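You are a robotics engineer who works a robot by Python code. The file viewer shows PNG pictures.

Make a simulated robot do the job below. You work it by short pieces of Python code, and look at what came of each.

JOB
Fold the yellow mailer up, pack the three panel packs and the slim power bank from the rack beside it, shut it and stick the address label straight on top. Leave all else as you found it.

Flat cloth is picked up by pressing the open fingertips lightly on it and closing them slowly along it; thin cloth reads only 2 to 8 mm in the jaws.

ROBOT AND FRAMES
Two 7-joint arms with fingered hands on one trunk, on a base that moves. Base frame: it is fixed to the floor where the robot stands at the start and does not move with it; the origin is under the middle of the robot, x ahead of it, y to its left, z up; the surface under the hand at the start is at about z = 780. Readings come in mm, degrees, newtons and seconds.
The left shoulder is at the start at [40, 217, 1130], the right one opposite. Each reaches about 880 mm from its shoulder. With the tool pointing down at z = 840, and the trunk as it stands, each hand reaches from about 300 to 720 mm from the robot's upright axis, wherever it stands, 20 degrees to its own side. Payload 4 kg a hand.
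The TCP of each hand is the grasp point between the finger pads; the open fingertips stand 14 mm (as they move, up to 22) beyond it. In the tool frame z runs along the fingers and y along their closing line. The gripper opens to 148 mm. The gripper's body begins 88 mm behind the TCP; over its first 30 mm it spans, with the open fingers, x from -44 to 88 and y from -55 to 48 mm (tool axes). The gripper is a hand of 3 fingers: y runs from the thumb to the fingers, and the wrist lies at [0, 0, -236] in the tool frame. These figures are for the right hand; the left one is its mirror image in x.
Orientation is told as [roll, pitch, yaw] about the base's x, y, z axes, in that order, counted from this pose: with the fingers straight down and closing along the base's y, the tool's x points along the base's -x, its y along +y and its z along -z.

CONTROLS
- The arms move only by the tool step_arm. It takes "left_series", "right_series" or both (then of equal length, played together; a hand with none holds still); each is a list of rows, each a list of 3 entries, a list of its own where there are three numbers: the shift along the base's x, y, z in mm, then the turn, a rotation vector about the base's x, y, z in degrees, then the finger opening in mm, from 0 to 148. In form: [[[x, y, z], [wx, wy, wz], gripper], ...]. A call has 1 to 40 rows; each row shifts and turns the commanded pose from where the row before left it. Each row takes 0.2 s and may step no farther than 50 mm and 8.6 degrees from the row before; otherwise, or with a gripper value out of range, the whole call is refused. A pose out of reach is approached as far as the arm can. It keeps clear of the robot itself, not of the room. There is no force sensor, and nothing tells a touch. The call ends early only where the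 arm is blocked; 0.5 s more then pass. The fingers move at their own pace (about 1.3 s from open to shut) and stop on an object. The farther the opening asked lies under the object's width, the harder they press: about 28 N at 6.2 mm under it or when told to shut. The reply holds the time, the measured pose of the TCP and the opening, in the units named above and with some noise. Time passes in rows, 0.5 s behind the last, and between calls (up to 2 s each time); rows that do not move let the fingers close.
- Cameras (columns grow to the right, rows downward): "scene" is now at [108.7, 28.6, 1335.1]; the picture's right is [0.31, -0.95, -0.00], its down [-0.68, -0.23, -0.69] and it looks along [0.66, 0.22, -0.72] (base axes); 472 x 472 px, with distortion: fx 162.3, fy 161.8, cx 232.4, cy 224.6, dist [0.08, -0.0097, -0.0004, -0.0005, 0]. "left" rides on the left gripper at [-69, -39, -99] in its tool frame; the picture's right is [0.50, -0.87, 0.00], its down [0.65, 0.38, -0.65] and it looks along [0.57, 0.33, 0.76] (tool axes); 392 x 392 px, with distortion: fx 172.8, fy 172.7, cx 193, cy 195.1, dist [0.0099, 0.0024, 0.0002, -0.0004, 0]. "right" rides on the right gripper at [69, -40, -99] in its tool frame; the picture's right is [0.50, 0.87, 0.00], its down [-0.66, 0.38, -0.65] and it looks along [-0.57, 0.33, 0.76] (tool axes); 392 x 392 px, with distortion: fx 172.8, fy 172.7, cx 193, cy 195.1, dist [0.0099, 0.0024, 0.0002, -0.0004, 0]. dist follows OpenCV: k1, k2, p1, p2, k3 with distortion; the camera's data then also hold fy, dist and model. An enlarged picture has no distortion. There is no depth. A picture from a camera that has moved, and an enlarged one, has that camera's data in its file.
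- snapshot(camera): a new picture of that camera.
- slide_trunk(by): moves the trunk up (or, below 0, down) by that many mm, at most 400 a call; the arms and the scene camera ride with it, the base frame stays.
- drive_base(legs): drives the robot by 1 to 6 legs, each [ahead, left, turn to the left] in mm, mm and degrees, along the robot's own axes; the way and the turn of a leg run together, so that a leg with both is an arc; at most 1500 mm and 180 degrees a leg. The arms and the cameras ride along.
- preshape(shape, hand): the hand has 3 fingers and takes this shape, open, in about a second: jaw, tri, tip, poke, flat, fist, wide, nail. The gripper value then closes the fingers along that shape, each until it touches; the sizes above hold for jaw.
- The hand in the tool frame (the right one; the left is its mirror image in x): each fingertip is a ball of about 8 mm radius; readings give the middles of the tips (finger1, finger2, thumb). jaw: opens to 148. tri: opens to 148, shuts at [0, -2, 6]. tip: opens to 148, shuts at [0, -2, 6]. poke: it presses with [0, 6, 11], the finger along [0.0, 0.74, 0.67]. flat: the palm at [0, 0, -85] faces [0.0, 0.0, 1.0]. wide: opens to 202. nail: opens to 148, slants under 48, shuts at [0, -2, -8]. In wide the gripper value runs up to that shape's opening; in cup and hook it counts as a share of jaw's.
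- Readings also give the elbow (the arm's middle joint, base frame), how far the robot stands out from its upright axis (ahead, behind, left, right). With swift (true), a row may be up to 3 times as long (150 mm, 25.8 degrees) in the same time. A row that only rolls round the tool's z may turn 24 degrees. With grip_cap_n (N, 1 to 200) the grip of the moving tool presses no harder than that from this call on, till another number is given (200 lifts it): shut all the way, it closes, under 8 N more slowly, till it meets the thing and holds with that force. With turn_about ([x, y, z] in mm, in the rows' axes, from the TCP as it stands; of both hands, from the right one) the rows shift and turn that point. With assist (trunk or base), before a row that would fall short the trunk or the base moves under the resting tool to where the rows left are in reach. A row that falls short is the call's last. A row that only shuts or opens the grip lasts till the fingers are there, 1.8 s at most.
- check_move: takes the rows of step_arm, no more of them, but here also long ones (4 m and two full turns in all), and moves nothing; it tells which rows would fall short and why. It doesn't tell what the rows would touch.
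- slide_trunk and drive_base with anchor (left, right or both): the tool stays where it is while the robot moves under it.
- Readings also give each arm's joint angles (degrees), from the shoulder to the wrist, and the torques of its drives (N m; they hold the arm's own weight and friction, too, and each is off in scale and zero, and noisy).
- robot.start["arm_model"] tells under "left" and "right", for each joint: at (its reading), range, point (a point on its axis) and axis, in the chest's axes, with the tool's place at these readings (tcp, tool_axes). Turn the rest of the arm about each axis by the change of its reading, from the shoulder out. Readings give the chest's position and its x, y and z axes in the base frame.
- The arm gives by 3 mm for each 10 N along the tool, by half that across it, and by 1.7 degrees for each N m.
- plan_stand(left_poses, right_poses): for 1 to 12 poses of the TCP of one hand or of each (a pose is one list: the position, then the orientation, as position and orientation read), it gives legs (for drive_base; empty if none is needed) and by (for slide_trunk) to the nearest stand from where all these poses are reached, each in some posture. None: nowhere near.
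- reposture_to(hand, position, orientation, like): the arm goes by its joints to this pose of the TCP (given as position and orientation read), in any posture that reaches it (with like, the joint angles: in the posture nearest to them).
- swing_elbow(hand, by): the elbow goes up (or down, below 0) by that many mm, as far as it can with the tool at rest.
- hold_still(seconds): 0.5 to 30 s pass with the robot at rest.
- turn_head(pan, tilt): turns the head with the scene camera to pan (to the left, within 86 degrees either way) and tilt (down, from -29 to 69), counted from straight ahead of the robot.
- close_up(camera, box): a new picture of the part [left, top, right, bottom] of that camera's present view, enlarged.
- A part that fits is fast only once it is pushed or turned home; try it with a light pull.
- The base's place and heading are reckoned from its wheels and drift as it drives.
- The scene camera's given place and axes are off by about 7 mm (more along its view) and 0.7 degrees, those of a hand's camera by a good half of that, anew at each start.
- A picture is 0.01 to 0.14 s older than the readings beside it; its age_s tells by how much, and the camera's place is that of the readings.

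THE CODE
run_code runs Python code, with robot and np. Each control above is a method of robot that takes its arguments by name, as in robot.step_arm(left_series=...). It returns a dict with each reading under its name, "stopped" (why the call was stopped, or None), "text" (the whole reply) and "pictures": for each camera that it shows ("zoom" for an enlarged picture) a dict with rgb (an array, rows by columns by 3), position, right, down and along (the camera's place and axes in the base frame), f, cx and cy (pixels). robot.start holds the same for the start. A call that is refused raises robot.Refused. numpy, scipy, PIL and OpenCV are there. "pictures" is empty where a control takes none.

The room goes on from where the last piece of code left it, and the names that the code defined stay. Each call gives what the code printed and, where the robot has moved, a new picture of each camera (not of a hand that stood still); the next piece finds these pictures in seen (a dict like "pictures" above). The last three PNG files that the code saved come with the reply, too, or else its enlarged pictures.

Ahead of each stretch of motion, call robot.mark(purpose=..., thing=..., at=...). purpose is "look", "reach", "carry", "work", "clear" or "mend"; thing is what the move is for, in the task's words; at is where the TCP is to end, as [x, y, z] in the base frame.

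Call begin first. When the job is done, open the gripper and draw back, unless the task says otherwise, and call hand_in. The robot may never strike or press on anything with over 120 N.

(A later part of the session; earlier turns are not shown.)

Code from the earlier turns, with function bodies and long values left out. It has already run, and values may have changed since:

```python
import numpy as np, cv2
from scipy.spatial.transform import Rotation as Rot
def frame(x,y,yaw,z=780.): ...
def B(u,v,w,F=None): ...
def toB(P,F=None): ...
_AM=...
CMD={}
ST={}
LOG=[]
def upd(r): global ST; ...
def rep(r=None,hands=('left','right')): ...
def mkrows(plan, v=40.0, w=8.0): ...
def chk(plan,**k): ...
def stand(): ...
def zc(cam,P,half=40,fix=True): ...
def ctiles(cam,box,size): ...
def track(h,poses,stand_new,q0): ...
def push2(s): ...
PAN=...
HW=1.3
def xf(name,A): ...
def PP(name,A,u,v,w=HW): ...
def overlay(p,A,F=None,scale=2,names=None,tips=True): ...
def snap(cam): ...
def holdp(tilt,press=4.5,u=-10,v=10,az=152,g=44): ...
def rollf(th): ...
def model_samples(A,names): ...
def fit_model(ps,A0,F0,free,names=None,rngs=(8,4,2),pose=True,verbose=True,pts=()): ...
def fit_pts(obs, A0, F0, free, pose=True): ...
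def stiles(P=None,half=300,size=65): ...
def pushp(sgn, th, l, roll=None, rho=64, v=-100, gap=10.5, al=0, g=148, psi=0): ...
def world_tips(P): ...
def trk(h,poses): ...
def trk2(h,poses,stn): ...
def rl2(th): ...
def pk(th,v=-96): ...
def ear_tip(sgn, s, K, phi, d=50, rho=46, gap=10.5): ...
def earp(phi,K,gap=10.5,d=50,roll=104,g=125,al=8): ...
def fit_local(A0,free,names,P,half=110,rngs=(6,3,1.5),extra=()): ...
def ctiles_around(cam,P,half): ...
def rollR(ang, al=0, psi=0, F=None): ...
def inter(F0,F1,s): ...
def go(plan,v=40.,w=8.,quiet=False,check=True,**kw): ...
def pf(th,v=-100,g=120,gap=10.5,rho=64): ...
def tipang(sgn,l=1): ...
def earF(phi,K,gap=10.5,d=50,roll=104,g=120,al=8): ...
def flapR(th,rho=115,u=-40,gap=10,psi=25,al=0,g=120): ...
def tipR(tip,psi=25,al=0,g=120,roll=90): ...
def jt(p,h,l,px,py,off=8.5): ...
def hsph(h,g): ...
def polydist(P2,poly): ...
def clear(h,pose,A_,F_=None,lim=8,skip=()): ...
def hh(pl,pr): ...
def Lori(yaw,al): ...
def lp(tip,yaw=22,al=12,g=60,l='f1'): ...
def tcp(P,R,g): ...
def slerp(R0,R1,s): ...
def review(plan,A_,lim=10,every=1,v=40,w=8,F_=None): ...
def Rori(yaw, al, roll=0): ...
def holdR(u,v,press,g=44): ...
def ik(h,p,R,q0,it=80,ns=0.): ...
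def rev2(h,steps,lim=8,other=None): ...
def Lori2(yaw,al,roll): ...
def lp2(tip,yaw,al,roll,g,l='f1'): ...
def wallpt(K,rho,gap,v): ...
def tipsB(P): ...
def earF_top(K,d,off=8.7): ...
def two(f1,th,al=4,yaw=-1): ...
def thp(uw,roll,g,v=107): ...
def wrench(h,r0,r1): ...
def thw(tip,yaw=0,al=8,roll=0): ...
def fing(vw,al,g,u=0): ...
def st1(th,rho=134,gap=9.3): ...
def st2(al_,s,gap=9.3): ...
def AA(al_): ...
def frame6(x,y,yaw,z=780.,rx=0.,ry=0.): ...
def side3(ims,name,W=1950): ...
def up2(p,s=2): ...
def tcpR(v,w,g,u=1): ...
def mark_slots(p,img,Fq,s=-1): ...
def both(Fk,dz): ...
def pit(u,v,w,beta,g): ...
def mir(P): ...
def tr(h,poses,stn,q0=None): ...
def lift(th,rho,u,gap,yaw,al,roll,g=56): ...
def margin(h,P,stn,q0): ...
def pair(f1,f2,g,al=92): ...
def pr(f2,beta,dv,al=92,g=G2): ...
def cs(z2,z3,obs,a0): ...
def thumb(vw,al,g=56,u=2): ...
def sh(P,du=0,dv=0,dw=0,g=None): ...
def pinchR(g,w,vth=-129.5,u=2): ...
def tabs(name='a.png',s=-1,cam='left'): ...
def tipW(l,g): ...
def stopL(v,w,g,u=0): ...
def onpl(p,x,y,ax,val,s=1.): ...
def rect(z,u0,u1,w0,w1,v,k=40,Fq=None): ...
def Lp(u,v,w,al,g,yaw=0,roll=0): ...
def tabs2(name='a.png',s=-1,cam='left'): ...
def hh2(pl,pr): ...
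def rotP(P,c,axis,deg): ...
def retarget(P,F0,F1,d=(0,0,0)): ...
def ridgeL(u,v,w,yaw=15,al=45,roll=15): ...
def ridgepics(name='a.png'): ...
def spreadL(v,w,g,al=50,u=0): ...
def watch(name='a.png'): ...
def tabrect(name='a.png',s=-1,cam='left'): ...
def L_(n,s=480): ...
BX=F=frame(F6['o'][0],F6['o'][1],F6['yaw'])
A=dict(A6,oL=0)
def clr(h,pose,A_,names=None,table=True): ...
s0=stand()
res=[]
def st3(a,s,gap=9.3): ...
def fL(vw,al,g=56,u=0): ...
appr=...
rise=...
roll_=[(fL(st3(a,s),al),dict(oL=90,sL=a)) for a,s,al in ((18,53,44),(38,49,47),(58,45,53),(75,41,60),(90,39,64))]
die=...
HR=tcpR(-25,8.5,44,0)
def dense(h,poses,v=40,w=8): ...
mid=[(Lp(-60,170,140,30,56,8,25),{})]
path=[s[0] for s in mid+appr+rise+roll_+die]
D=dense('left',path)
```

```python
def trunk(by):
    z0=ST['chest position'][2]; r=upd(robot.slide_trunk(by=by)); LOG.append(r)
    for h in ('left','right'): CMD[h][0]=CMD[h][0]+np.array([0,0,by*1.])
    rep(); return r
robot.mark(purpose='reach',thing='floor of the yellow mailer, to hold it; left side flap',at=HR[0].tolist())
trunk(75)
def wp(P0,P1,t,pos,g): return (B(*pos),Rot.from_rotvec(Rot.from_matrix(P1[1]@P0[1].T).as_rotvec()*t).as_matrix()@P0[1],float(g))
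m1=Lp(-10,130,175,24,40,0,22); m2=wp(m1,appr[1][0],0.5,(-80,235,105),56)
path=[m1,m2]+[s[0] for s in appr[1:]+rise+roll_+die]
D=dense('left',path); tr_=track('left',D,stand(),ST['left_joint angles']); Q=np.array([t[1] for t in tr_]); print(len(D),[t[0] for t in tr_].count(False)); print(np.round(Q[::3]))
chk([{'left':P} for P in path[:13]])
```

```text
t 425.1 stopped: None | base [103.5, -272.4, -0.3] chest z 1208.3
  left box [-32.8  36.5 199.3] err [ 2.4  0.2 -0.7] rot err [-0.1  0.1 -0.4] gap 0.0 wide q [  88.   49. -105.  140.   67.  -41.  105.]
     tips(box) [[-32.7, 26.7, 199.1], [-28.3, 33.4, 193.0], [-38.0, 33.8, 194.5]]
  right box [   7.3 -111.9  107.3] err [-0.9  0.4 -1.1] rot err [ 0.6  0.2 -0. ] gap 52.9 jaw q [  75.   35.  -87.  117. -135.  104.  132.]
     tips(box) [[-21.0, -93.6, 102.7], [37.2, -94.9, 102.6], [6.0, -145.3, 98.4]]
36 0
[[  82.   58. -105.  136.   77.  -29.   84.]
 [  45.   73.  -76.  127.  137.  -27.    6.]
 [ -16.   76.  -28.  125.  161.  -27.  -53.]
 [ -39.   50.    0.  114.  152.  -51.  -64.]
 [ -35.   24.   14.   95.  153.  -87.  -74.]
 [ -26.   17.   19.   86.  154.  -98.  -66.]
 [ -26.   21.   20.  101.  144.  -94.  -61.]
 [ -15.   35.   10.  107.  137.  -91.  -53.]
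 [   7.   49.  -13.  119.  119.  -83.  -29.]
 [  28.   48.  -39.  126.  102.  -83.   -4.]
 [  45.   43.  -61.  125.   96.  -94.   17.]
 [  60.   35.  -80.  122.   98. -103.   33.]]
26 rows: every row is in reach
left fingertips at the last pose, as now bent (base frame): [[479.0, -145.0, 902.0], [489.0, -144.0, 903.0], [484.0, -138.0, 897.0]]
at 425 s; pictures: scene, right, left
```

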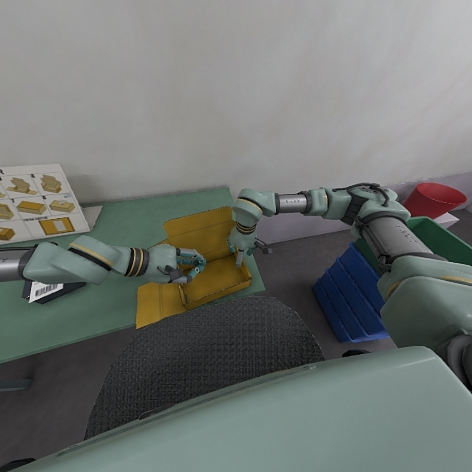

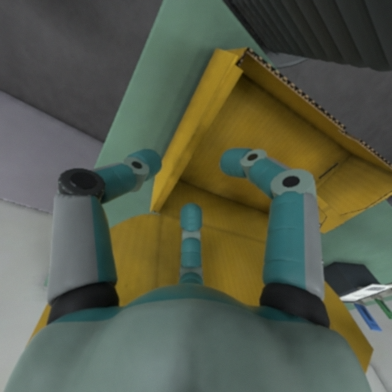

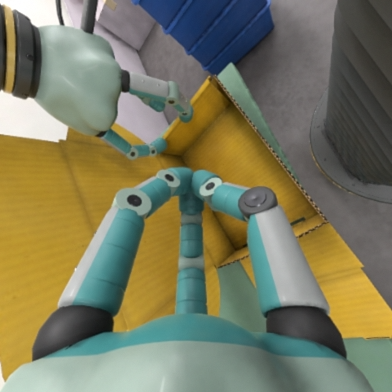

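```python
chk([{'left':P} for P in path])
go([{'left':m1,'right':tcpR(-70,110,44,2)},{'left':m2,'right':tcpR(-25,60,44,0)},{'left':appr[1][0],'right':tcpR(-25,22,44,0)},{'left':appr[2][0],'right':HR,'n':3}])
side3([up2(zc('scene',B(-70,230,0),150)),up2(snap('left')),up2(snap('right'))],'a.png')
```

```text
36 rows: every row is in reach
left fingertips at the last pose, as now bent (base frame): [[486.0, -195.0, 812.0], [496.0, -194.0, 813.0], [491.0, -186.0, 814.0]]
t 429.9 stopped: None | base [103.4, -272.4, -0.3] chest z 1207.9
  left box [-125.7  254.6  -24. ] err [ 0.7  1.4 -0.3] rot err [ 0.2  0.1 -0.3] gap 55.0 wide q [-30.  24.   8.  83. 162. -90. -80.]
     tips(box) [[-145.9, 241.6, 3.3], [-91.4, 264.2, -16.1], [-132.0, 242.0, -57.3]]
  right box [ -0.5 -25.1  16.5] err [-0.5 -0.1  8. ] rot err [ 0.2 -0.1  0.1] gap 45.7 jaw q [  67.   19.  -94.  106. -146.  102.  139.]
     tips(box) [[-25.8, -11.2, 12.0], [25.2, -9.0, 10.9], [-0.0, -56.0, 10.9]]
at 430 s; pictures: scene, right, left, a.png
```

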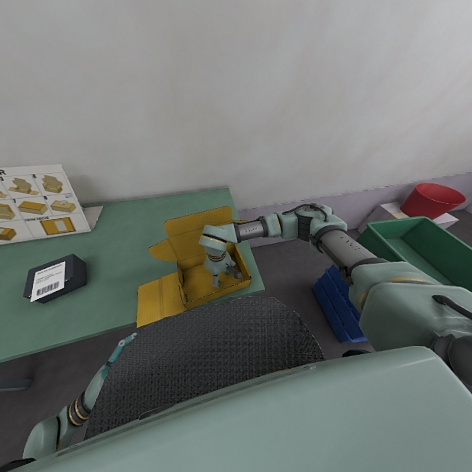

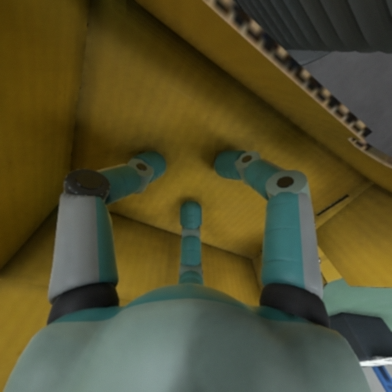

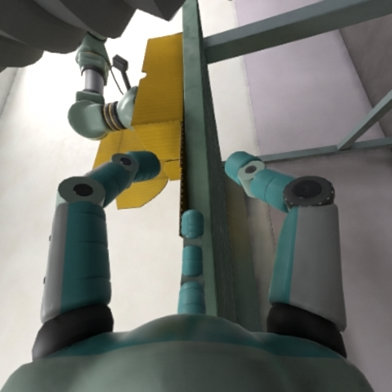

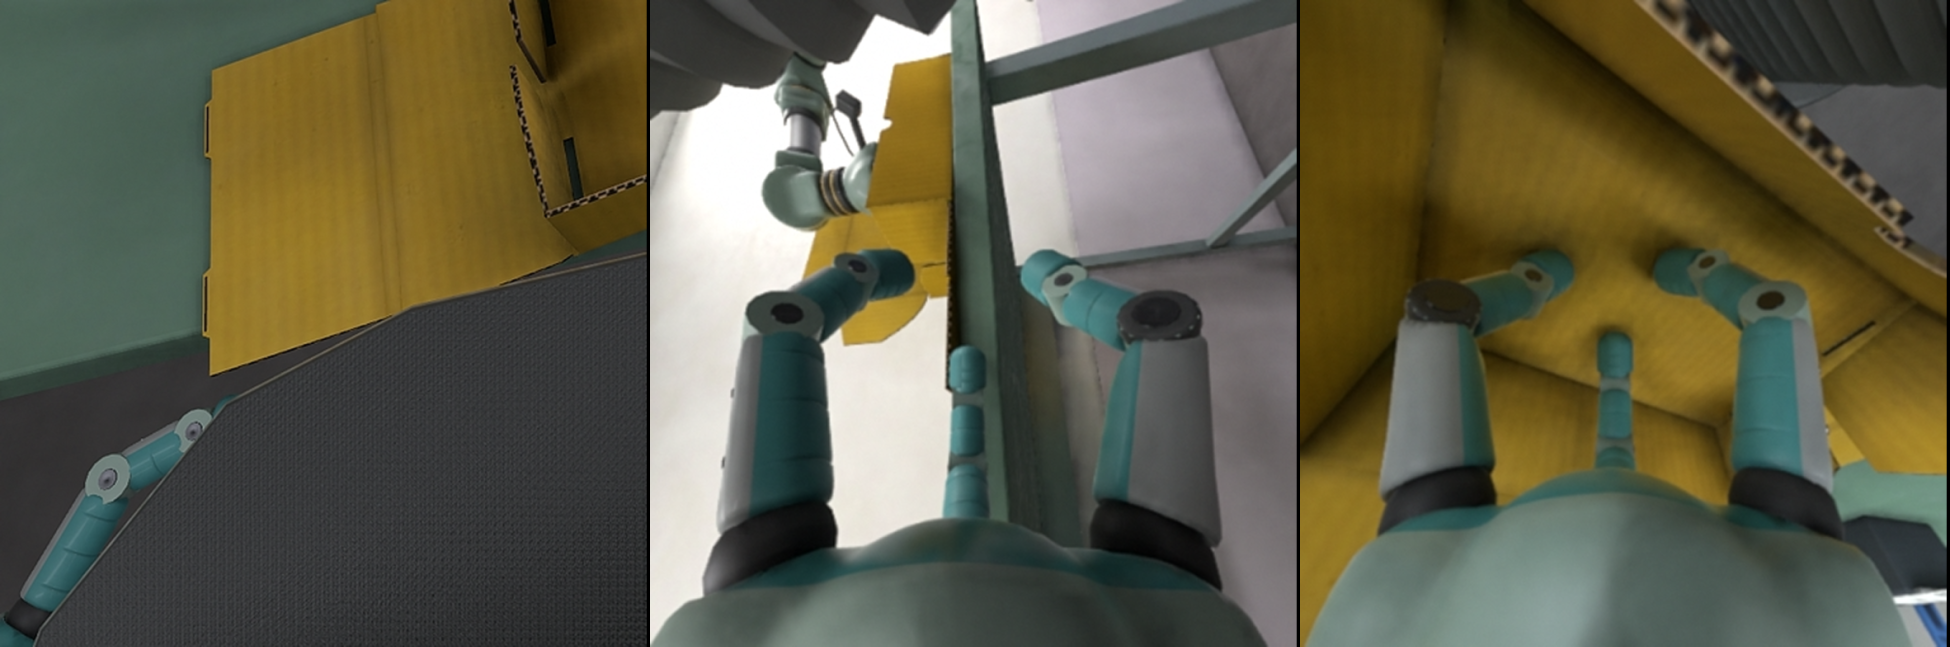

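```python
Af,Ff=fit_model([stiles(half=330)],dict(A),BX,['F','lid'],rngs=(5,2))
print(np.round(toB(Ff['o']),1),Ff['yaw']-BX['yaw'])
if np.linalg.norm(Ff['o']-BX['o'])<4:
    robot.mark(purpose='work',thing='left side wall of the yellow mailer',at=rise[-1][0][0].tolist())
    go([{'left':appr[3][0],'n':2}]+[{'left':s[0],'v':22} for s in rise[:4]])
    side3([up2(zc('scene',B(-20,130,50),200)),up2(snap('left')),up2(snap('right'))],'a.png')
```

```text
fit {'F': 84.7, 'lid': 0.6} [ 503.7 -284.5  780. ] 7.8 n {'base': 13, 'F': 19, 'K': 2, 'tuck': 29, 'eKL': 3, 'dL': 17, 'oL': 12, 'iL': 24, 'dR': 5, 'oR': 6, 'iR': 3} med 0.3
[1.4 0.4 0. ] 0.25329883985835
t 432.4 stopped: None | base [103.5, -272.4, -0.3] chest z 1207.4
  left box [-58.8 235.6  61.4] err [-0.7 -0.4 -0. ] rot err [ 0.3  0.  -0.2] gap 55.0 wide q [-21.  35.  10. 106. 140. -86. -61.]
     tips(box) [[-86.8, 221.3, 79.6], [-25.7, 231.8, 76.3], [-60.6, 236.2, 25.3]]
  right box [ -0.6 -24.6  19.2] err [-0.6  0.4 10.7] rot err [ 0.3 -0.  -0. ] gap 41.5 jaw q [  67.   19.  -94.  106. -146.  102.  139.]
     tips(box) [[-26.7, -11.1, 12.9], [25.1, -8.5, 13.6], [-0.5, -54.7, 13.5]]
at 432 s; pictures: scene, right, left, a.png
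```

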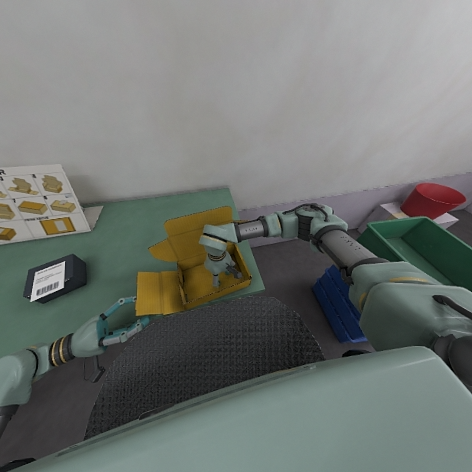

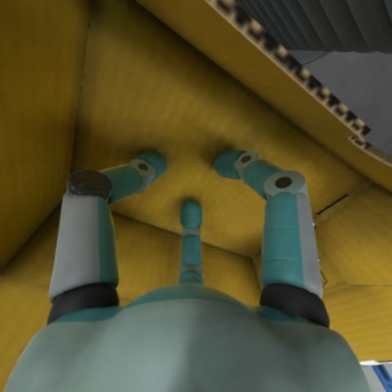

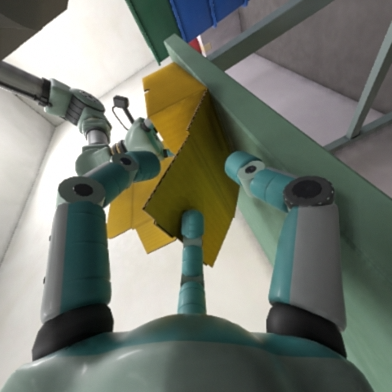

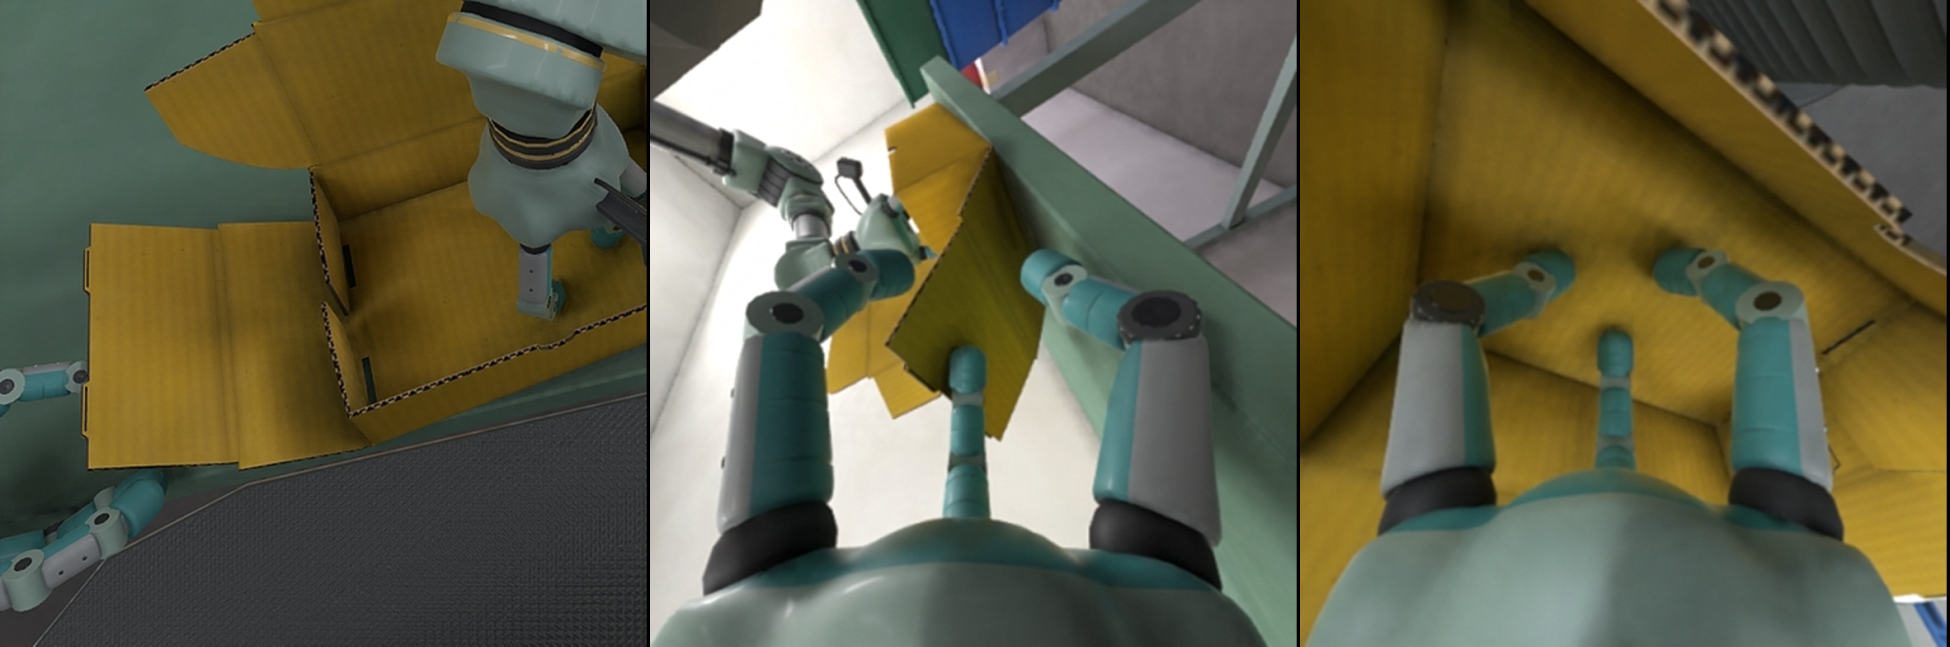

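```python
pics=[stiles(B(0,80,60),half=330),ctiles('left',[100,60,300,280],70)]
A6,F6=fit6(pics,dict(A,oL=28,sL=10,iL=10),Ff,['F','lid','oL','sL','iL'],rngs=(14,8,4,2))
z2=zc('scene',B(-20,170,50),110); zl=zc('left',B(-70,180,45),70)
side3([overlay(z2,A6,F6),overlay(zl,A6,F6),up2(zc('left',B(*PP('sL',A6,-74,199),F6),12))],'a.png')
```

```text
fit {'F': 85.1, 'lid': 0.3, 'oL': 33.3, 'sL': 7.6, 'iL': 1.9} [ 503.6 -284.2  778.8] 7.8 rx,ry 0.2 0.1 n {'base': 14, 'F': 41, 'K': 2, 'lid': 1, 'tuck': 40, 'eFL': 3, 'eKL': 3, 'dL': 26, 'oL': 17, 'iL': 38, 'eKR': 1, 'dR': 6, 'oR': 10, 'iR': 4} med 0.4
at 432 s; pictures: a.png
```

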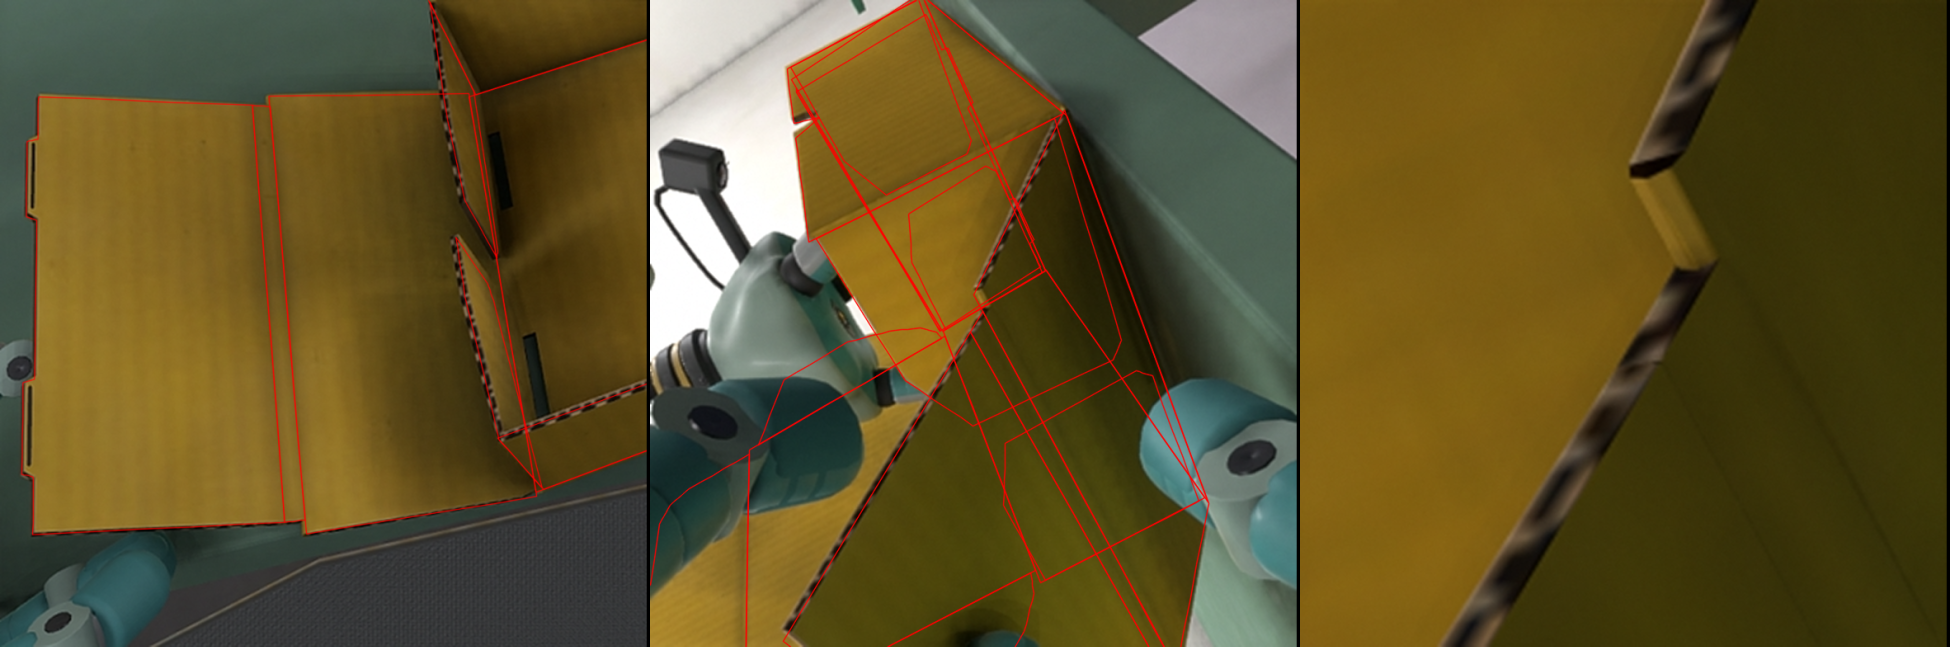

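```python
BX=F=frame(503.6,-284.3,7.8); A=dict(A6)
rise2=[(lift(46,134,-25,9.5,-4,15,30),dict(oL=41,sL=8,iL=2)),(lift(54,134,0,9.5,-4,21,30),dict(oL=49,sL=8,iL=2)),(lift(64,134,28,9.5,0,27,30),dict(oL=58,sL=9,iL=3)),(fL(st1(76),34),dict(oL=70,sL=10,iL=3)),(fL(st1(89),41),dict(oL=82,sL=11,iL=3))]
rev2('left',rise2,lim=6)
go([{'left':s[0],'v':24} for s in rise2])
pics=[stiles(B(0,80,60),half=330),ctiles('left',[100,40,300,280],70)]
A6,F6=fit6(pics,dict(A,oL=82,sL=11,iL=3),BX,['F','lid','oL','sL','iL'],rngs=(14,8,4,2))
z2=zc('scene',B(-20,100,80),150); zl=zc('left',B(-70,120,75),70)
side3([overlay(z2,A6,F6),overlay(zl,A6,F6),up2(snap('right'))],'a.png')
```

```text
[-55, 233, 75]  [-11, 43, 1, 103, 145, -94, -59] hh 204 {'oL': 41, 'sL': 8, 'iL': 2} f1.tip/iL:-2 f1.d/iL:-1 f1.m/iL:4
   [-30, 221, 89]  [-5, 46, -3, 107, 138, -89, -52] hh 191 {'oL': 49, 'sL': 8, 'iL': 2} f1.tip/iL:-2 f1.d/iL:-1 f2.tip/iL:2 f2.d/iL:4 f1.m/iL:5
   [-3, 201, 104]  [1, 48, -8, 112, 128, -82, -42] hh 170 {'oL': 58, 'sL': 9, 'iL': 3} f2.tip/iL:-2 f1.tip/iL:-2 f2.d/iL:-0 f1.d/iL:-0
   [0, 177, 118]  [9, 51, -16, 119, 119, -79, -30] hh 145 {'oL': 70, 'sL': 10, 'iL': 3} f2.tip/iL:-1 f1.tip/iL:-1 f2.d/iL:1 f1.d/iL:1
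   [0, 149, 125]  [20, 51, -28, 124, 110, -80, -16] hh 116 {'oL': 82, 'sL': 11, 'iL': 3} f2.tip/iL:-2 f1.tip/iL:-2 f2.d/iL:0 f1.d/iL:0
t 435.9 stopped: None | base [103.5, -272.4, -0.3] chest z 1209.0
  left box [  0.3 147.7 124.5] err [ 0.3 -0.9 -1. ] rot err [ 0.1  0.3 -0.3] gap 56.2 wide q [ 16.  46. -21. 125. 111. -88. -12.]
     tips(box) [[-30.7, 131.3, 134.4], [32.8, 131.5, 132.7], [0.3, 166.5, 93.6]]
  right box [ -1.  -22.1  17.8] err [0.4 3.5 9.3] rot err [ 0.2 -0.2  0.3] gap 45.1 jaw q [  68.   18.  -94.  106. -146.  102.  140.]
     tips(box) [[-28.5, -5.7, 11.9], [27.0, -6.6, 12.3], [-1.0, -54.6, 10.6]]
fit {'F': 83.6, 'lid': 1.3, 'oL': 87.9, 'sL': 13.1, 'iL': 8.9} [ 506.6 -281.3  780.6] 6.5 rx,ry 0.0 0.3 n {'base': 11, 'F': 26, 'K': 2, 'lid': 1, 'tuck': 26, 'eFL': 1, 'eKL': 4, 'dL': 18, 'oL': 5, 'iL': 3, 'eFR': 1, 'dR': 8, 'oR': 6, 'iR': 6} med 0.28
at 436 s; pictures: scene, right, left, a.png
```

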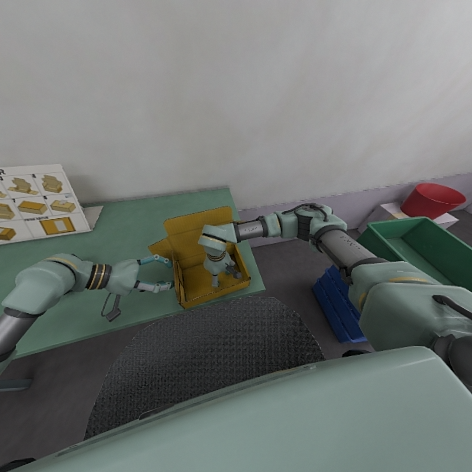

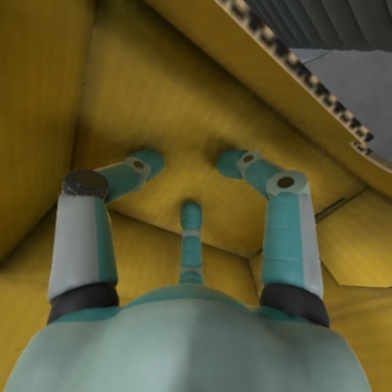

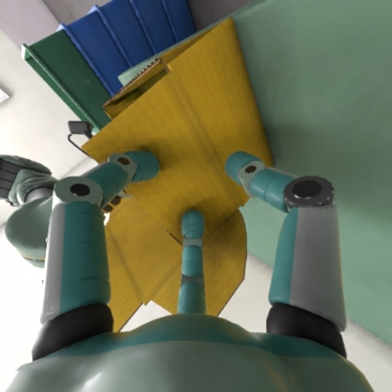

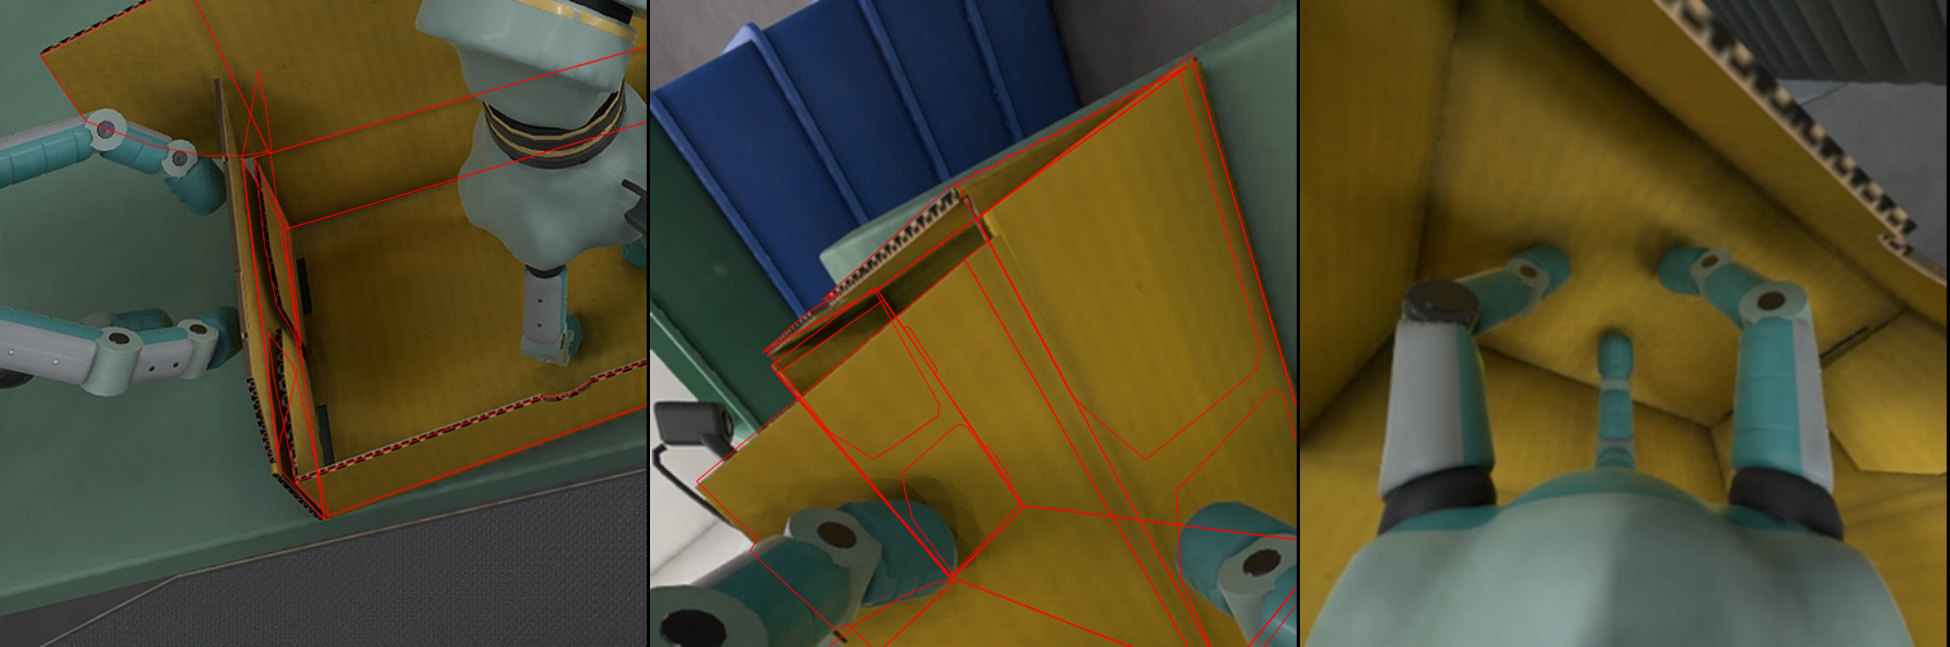

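```python
BX=F=frame(506.6,-281.3,6.5); A=dict(A6,oL=85,sL=6,iL=2)
side3([up2(zc('scene',B(74,-116,76),12)),up2(zc('scene',B(74,118,78),12)),up2(zc('scene',B(-76,118,70),25))],'a.png')
```

```text
at 436 s; pictures: a.png
```

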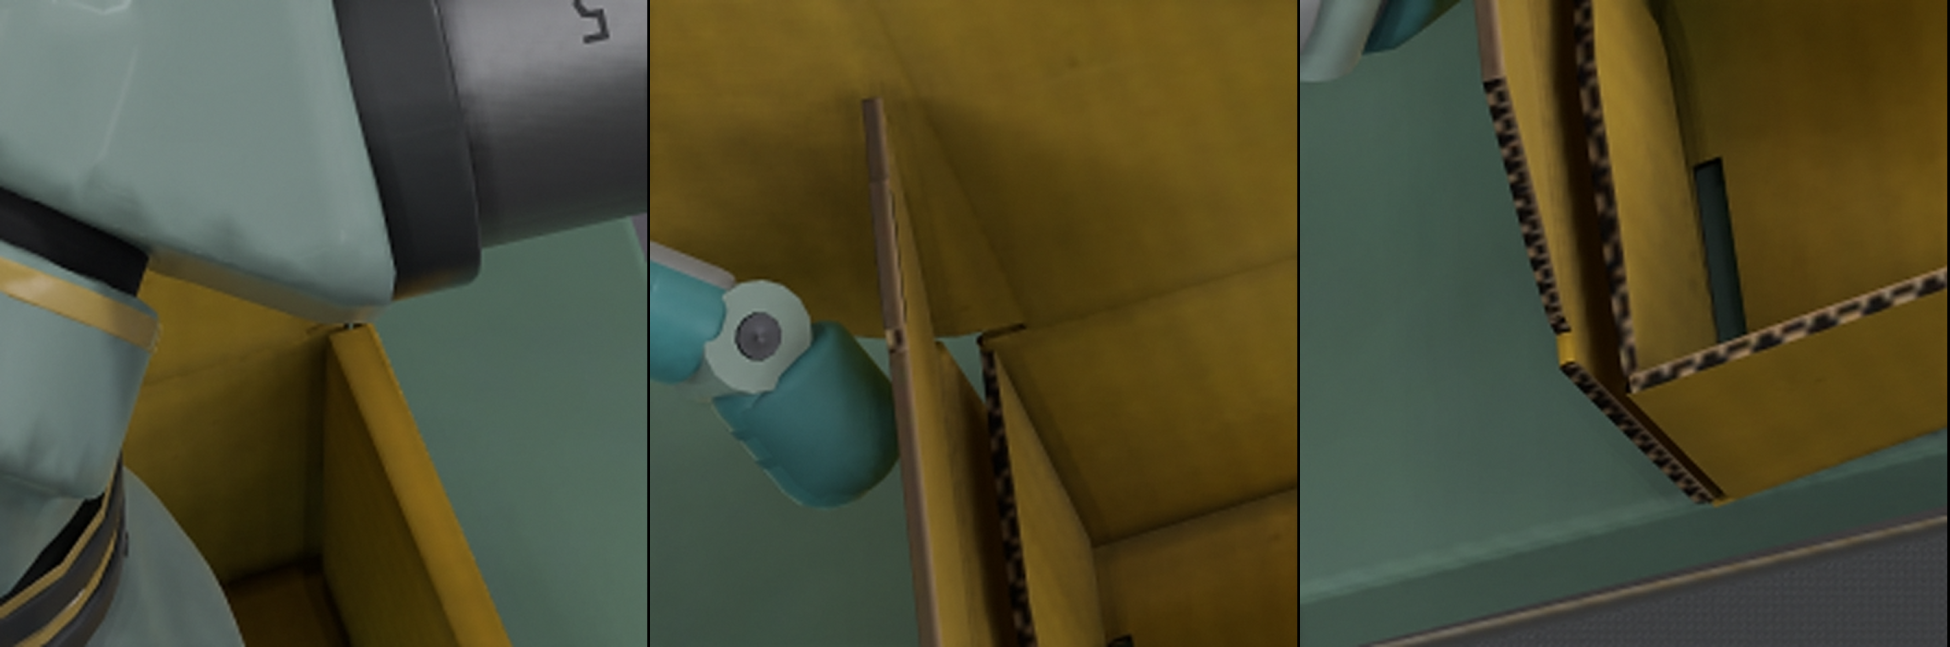

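```python
roll_=[(fL(st3(a,s),al,u=-1),dict(oL=90,sL=a)) for a,s,al in ((18,53,44),(38,49,47),(58,45,53),(75,41,60),(90,39,64))]
robot.mark(purpose='work',thing='inner panel of the left side wall',at=roll_[-1][0][0].tolist())
go([{'left':s[0],'v':14} for s in roll_])
side3([up2(zc('scene',B(-20,100,80),130)),up2(zc('scene',B(-76,118,72),20)),up2(zc('left',B(-74,118,78),14))],'a.png')
side3([up2(zc('left',B(74,118,78),16)),up2(zc('right',B(0,110,50),90))],'b.png')
```

```text
t 438.2 stopped: None | base [103.5, -272.4, -0.3] chest z 1208.8
  left box [ 1.4 99.2 83.2] err [ 2.4 -1.3 -0.5] rot err [ 0.   0.3 -0.1] gap 56.4 wide q [  37.   38.  -47.  124.  101. -108.   17.]
     tips(box) [[-29.8, 80.9, 85.7], [32.1, 80.3, 86.1], [1.5, 128.5, 62.0]]
  right box [ -3.  -24.6  18.1] err [1.2 3.6 9.6] rot err [ 0.5 -0.2  0.2] gap 44.7 jaw q [  67.   19.  -94.  106. -146.  102.  139.]
     tips(box) [[-30.8, -8.8, 12.2], [22.4, -9.1, 12.4], [-2.2, -56.3, 11.2]]
at 439 s; pictures: scene, left, a.png, b.png
```

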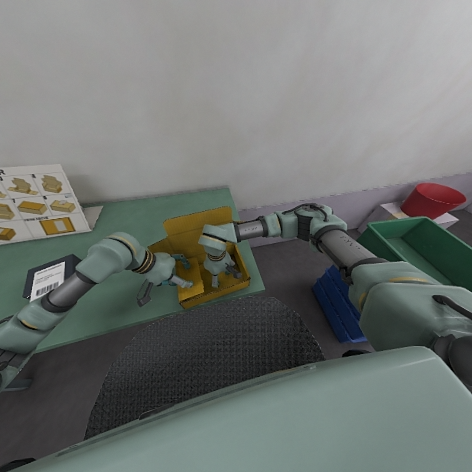

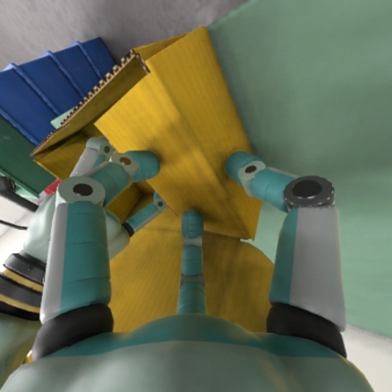

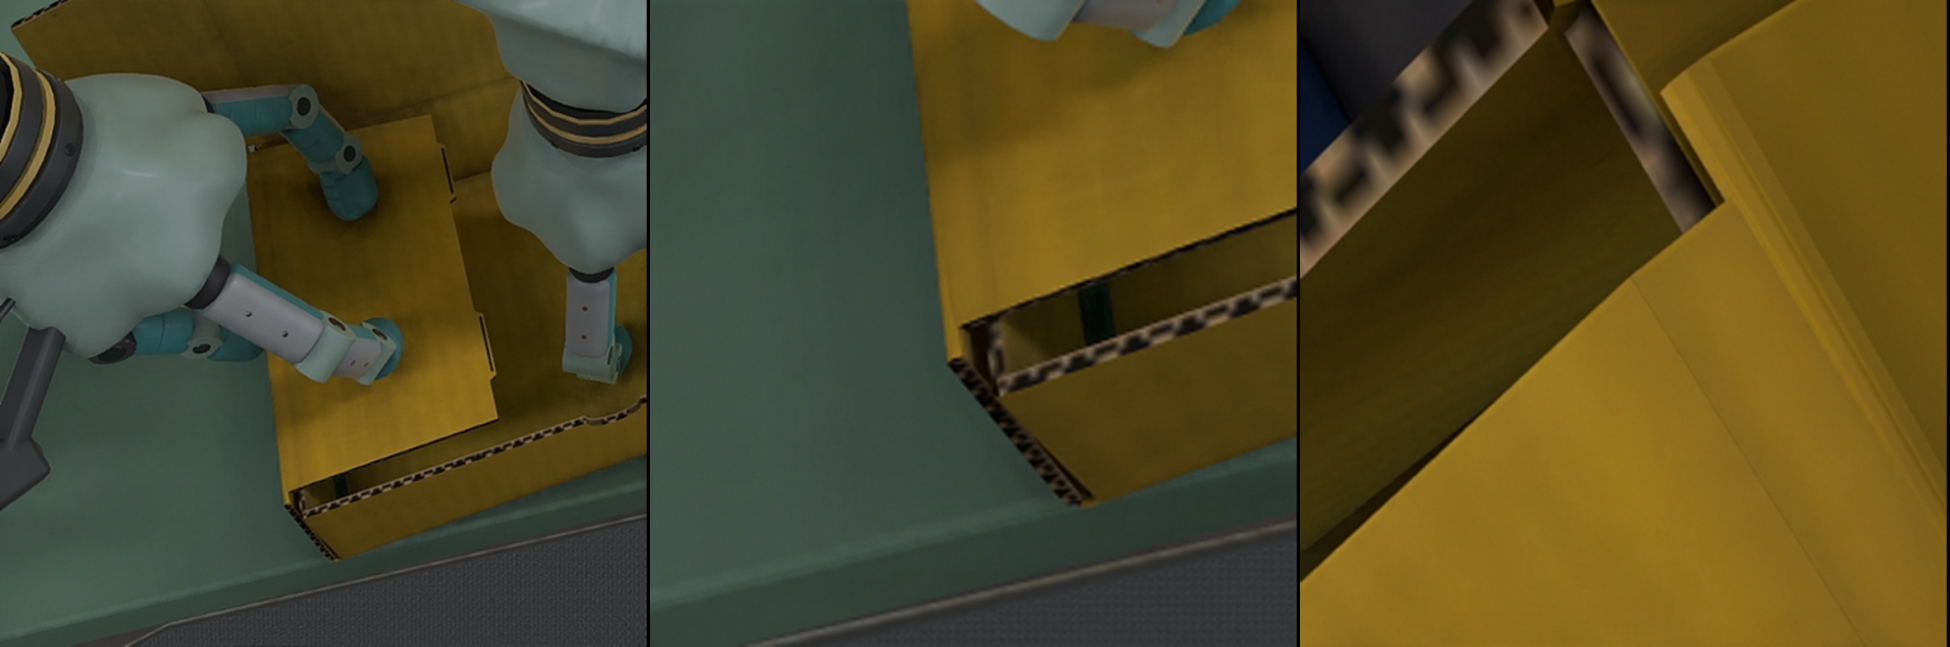

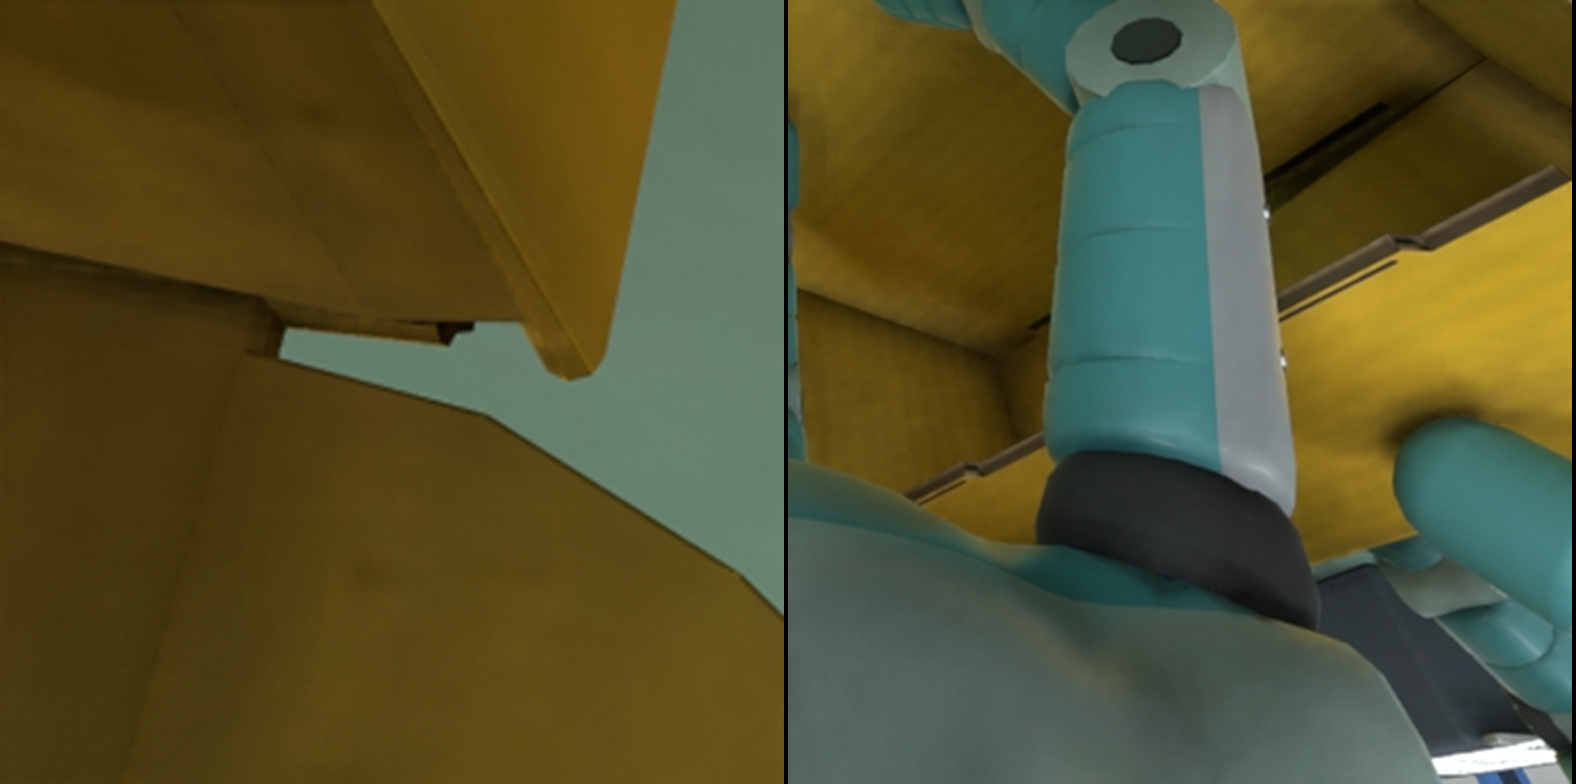

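```python
die=[(fL(vw,al,u=-1),dict(oL=90,sL=sl,iL=il)) for vw,al,sl,il in (((-79.6,75.5),70,103,2),((-77,60),80,102,24),((-76,45),88,100,42),((-76,32),90,98,52))]
go([{'left':sh(s[0],0,-1,0),'v':12} for s in die])
side3([up2(zc('scene',B(-20,100,60),130)),up2(zc('scene',B(-76,118,72),20)),up2(zc('left',B(74,118,78),14))],'a.png')
side3([up2(zc('right',B(-40,100,15),40)),up2(zc('right',B(45,100,15),40))],'b.png')
```

```text
t 440.6 stopped: None | base [103.4, -272.4, -0.3] chest z 1208.9
  left box [ 1.2 91.6 38. ] err [ 2.2 -1.4  0. ] rot err [ 0.   0.1 -0. ] gap 57.3 wide q [  52.   27.  -71.  115.  106. -130.   43.]
     tips(box) [[-29.3, 73.2, 31.4], [32.2, 73.7, 32.1], [0.7, 127.9, 32.6]]
  right box [ -4.2 -25.5  17. ] err [-0.1  2.8  8.5] rot err [0.6 0.1 0.2] gap 43.4 jaw q [  67.   19.  -94.  106. -146.  102.  140.]
     tips(box) [[-29.3, -12.1, 11.5], [21.8, -10.3, 10.9], [-4.1, -53.8, 10.7]]
at 441 s; pictures: scene, left, a.png, b.png
```

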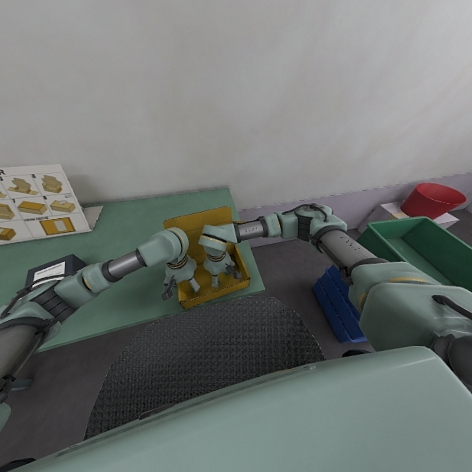

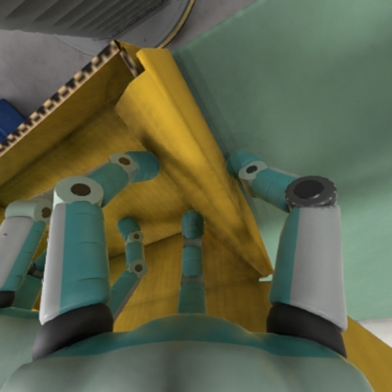

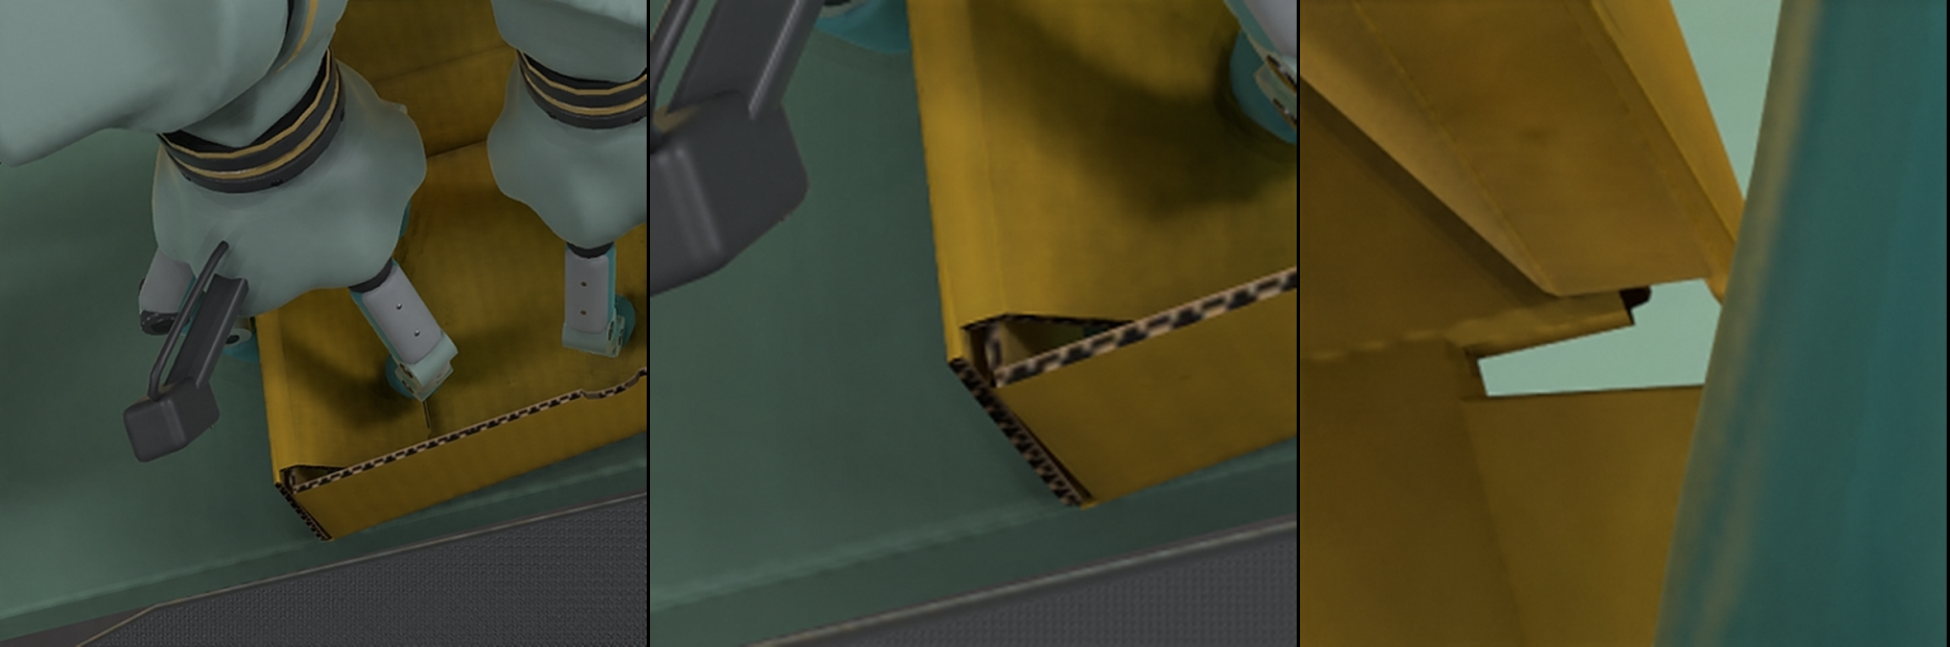

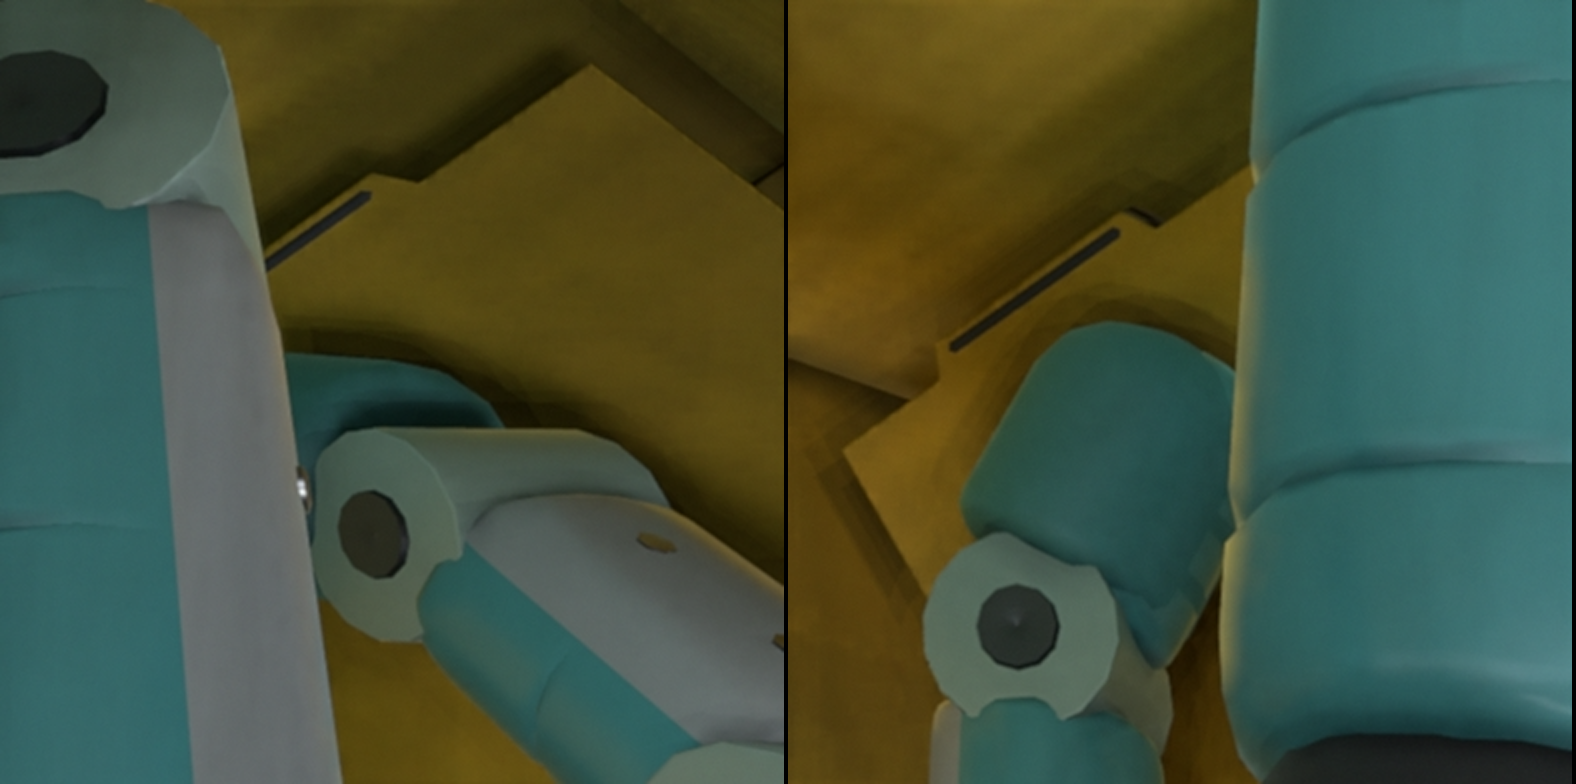

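```python
robot.mark(purpose='work',thing='tabs of the left side wall into their slots',at=mir(pinchR(14,24,-128,-1))[0].tolist())
go([{'left':mir(pinchR(32,26,-128.5,-1)),'n':4,'ramp':True},{'left':mir(pinchR(14,24,-126,-1)),'n':5,'ramp':True},{'left':(None,None,None),'n':2}],grip_cap_n=20)
def watchL(name='a.png'):
    zs=[zc('left',B(72,117,78),12),zc('right',B(-48,113,3),18),zc('right',B(42,113,3),22)]
    side3([np.clip(up2(z).astype(float)*1.4,0,255).astype(np.uint8) for z in zs],name); return zs
watchL();
```

```text
t 443.3 stopped: None | base [103.5, -272.4, -0.3] chest z 1209.9
  left box [  1.2 105.   37.5] err [ 2.2 -6.   7.5] rot err [-0.7 -0.1 -0. ] gap 31.5 wide q [  51.   29.  -70.  116.  104. -128.   40.]
     tips(box) [[-4.6, 93.0, 38.7], [6.8, 92.9, 39.0], [0.5, 127.2, 32.8]]
  right box [ -3.5 -25.9  17.4] err [0.7 2.4 8.9] rot err [ 0.7 -0.1  0.3] gap 43.7 jaw q [  67.   19.  -94.  106. -146.  102.  139.]
     tips(box) [[-28.6, -12.5, 11.8], [22.4, -10.3, 11.7], [-3.3, -54.2, 11.1]]
at 443 s; pictures: scene, left, a.png
```

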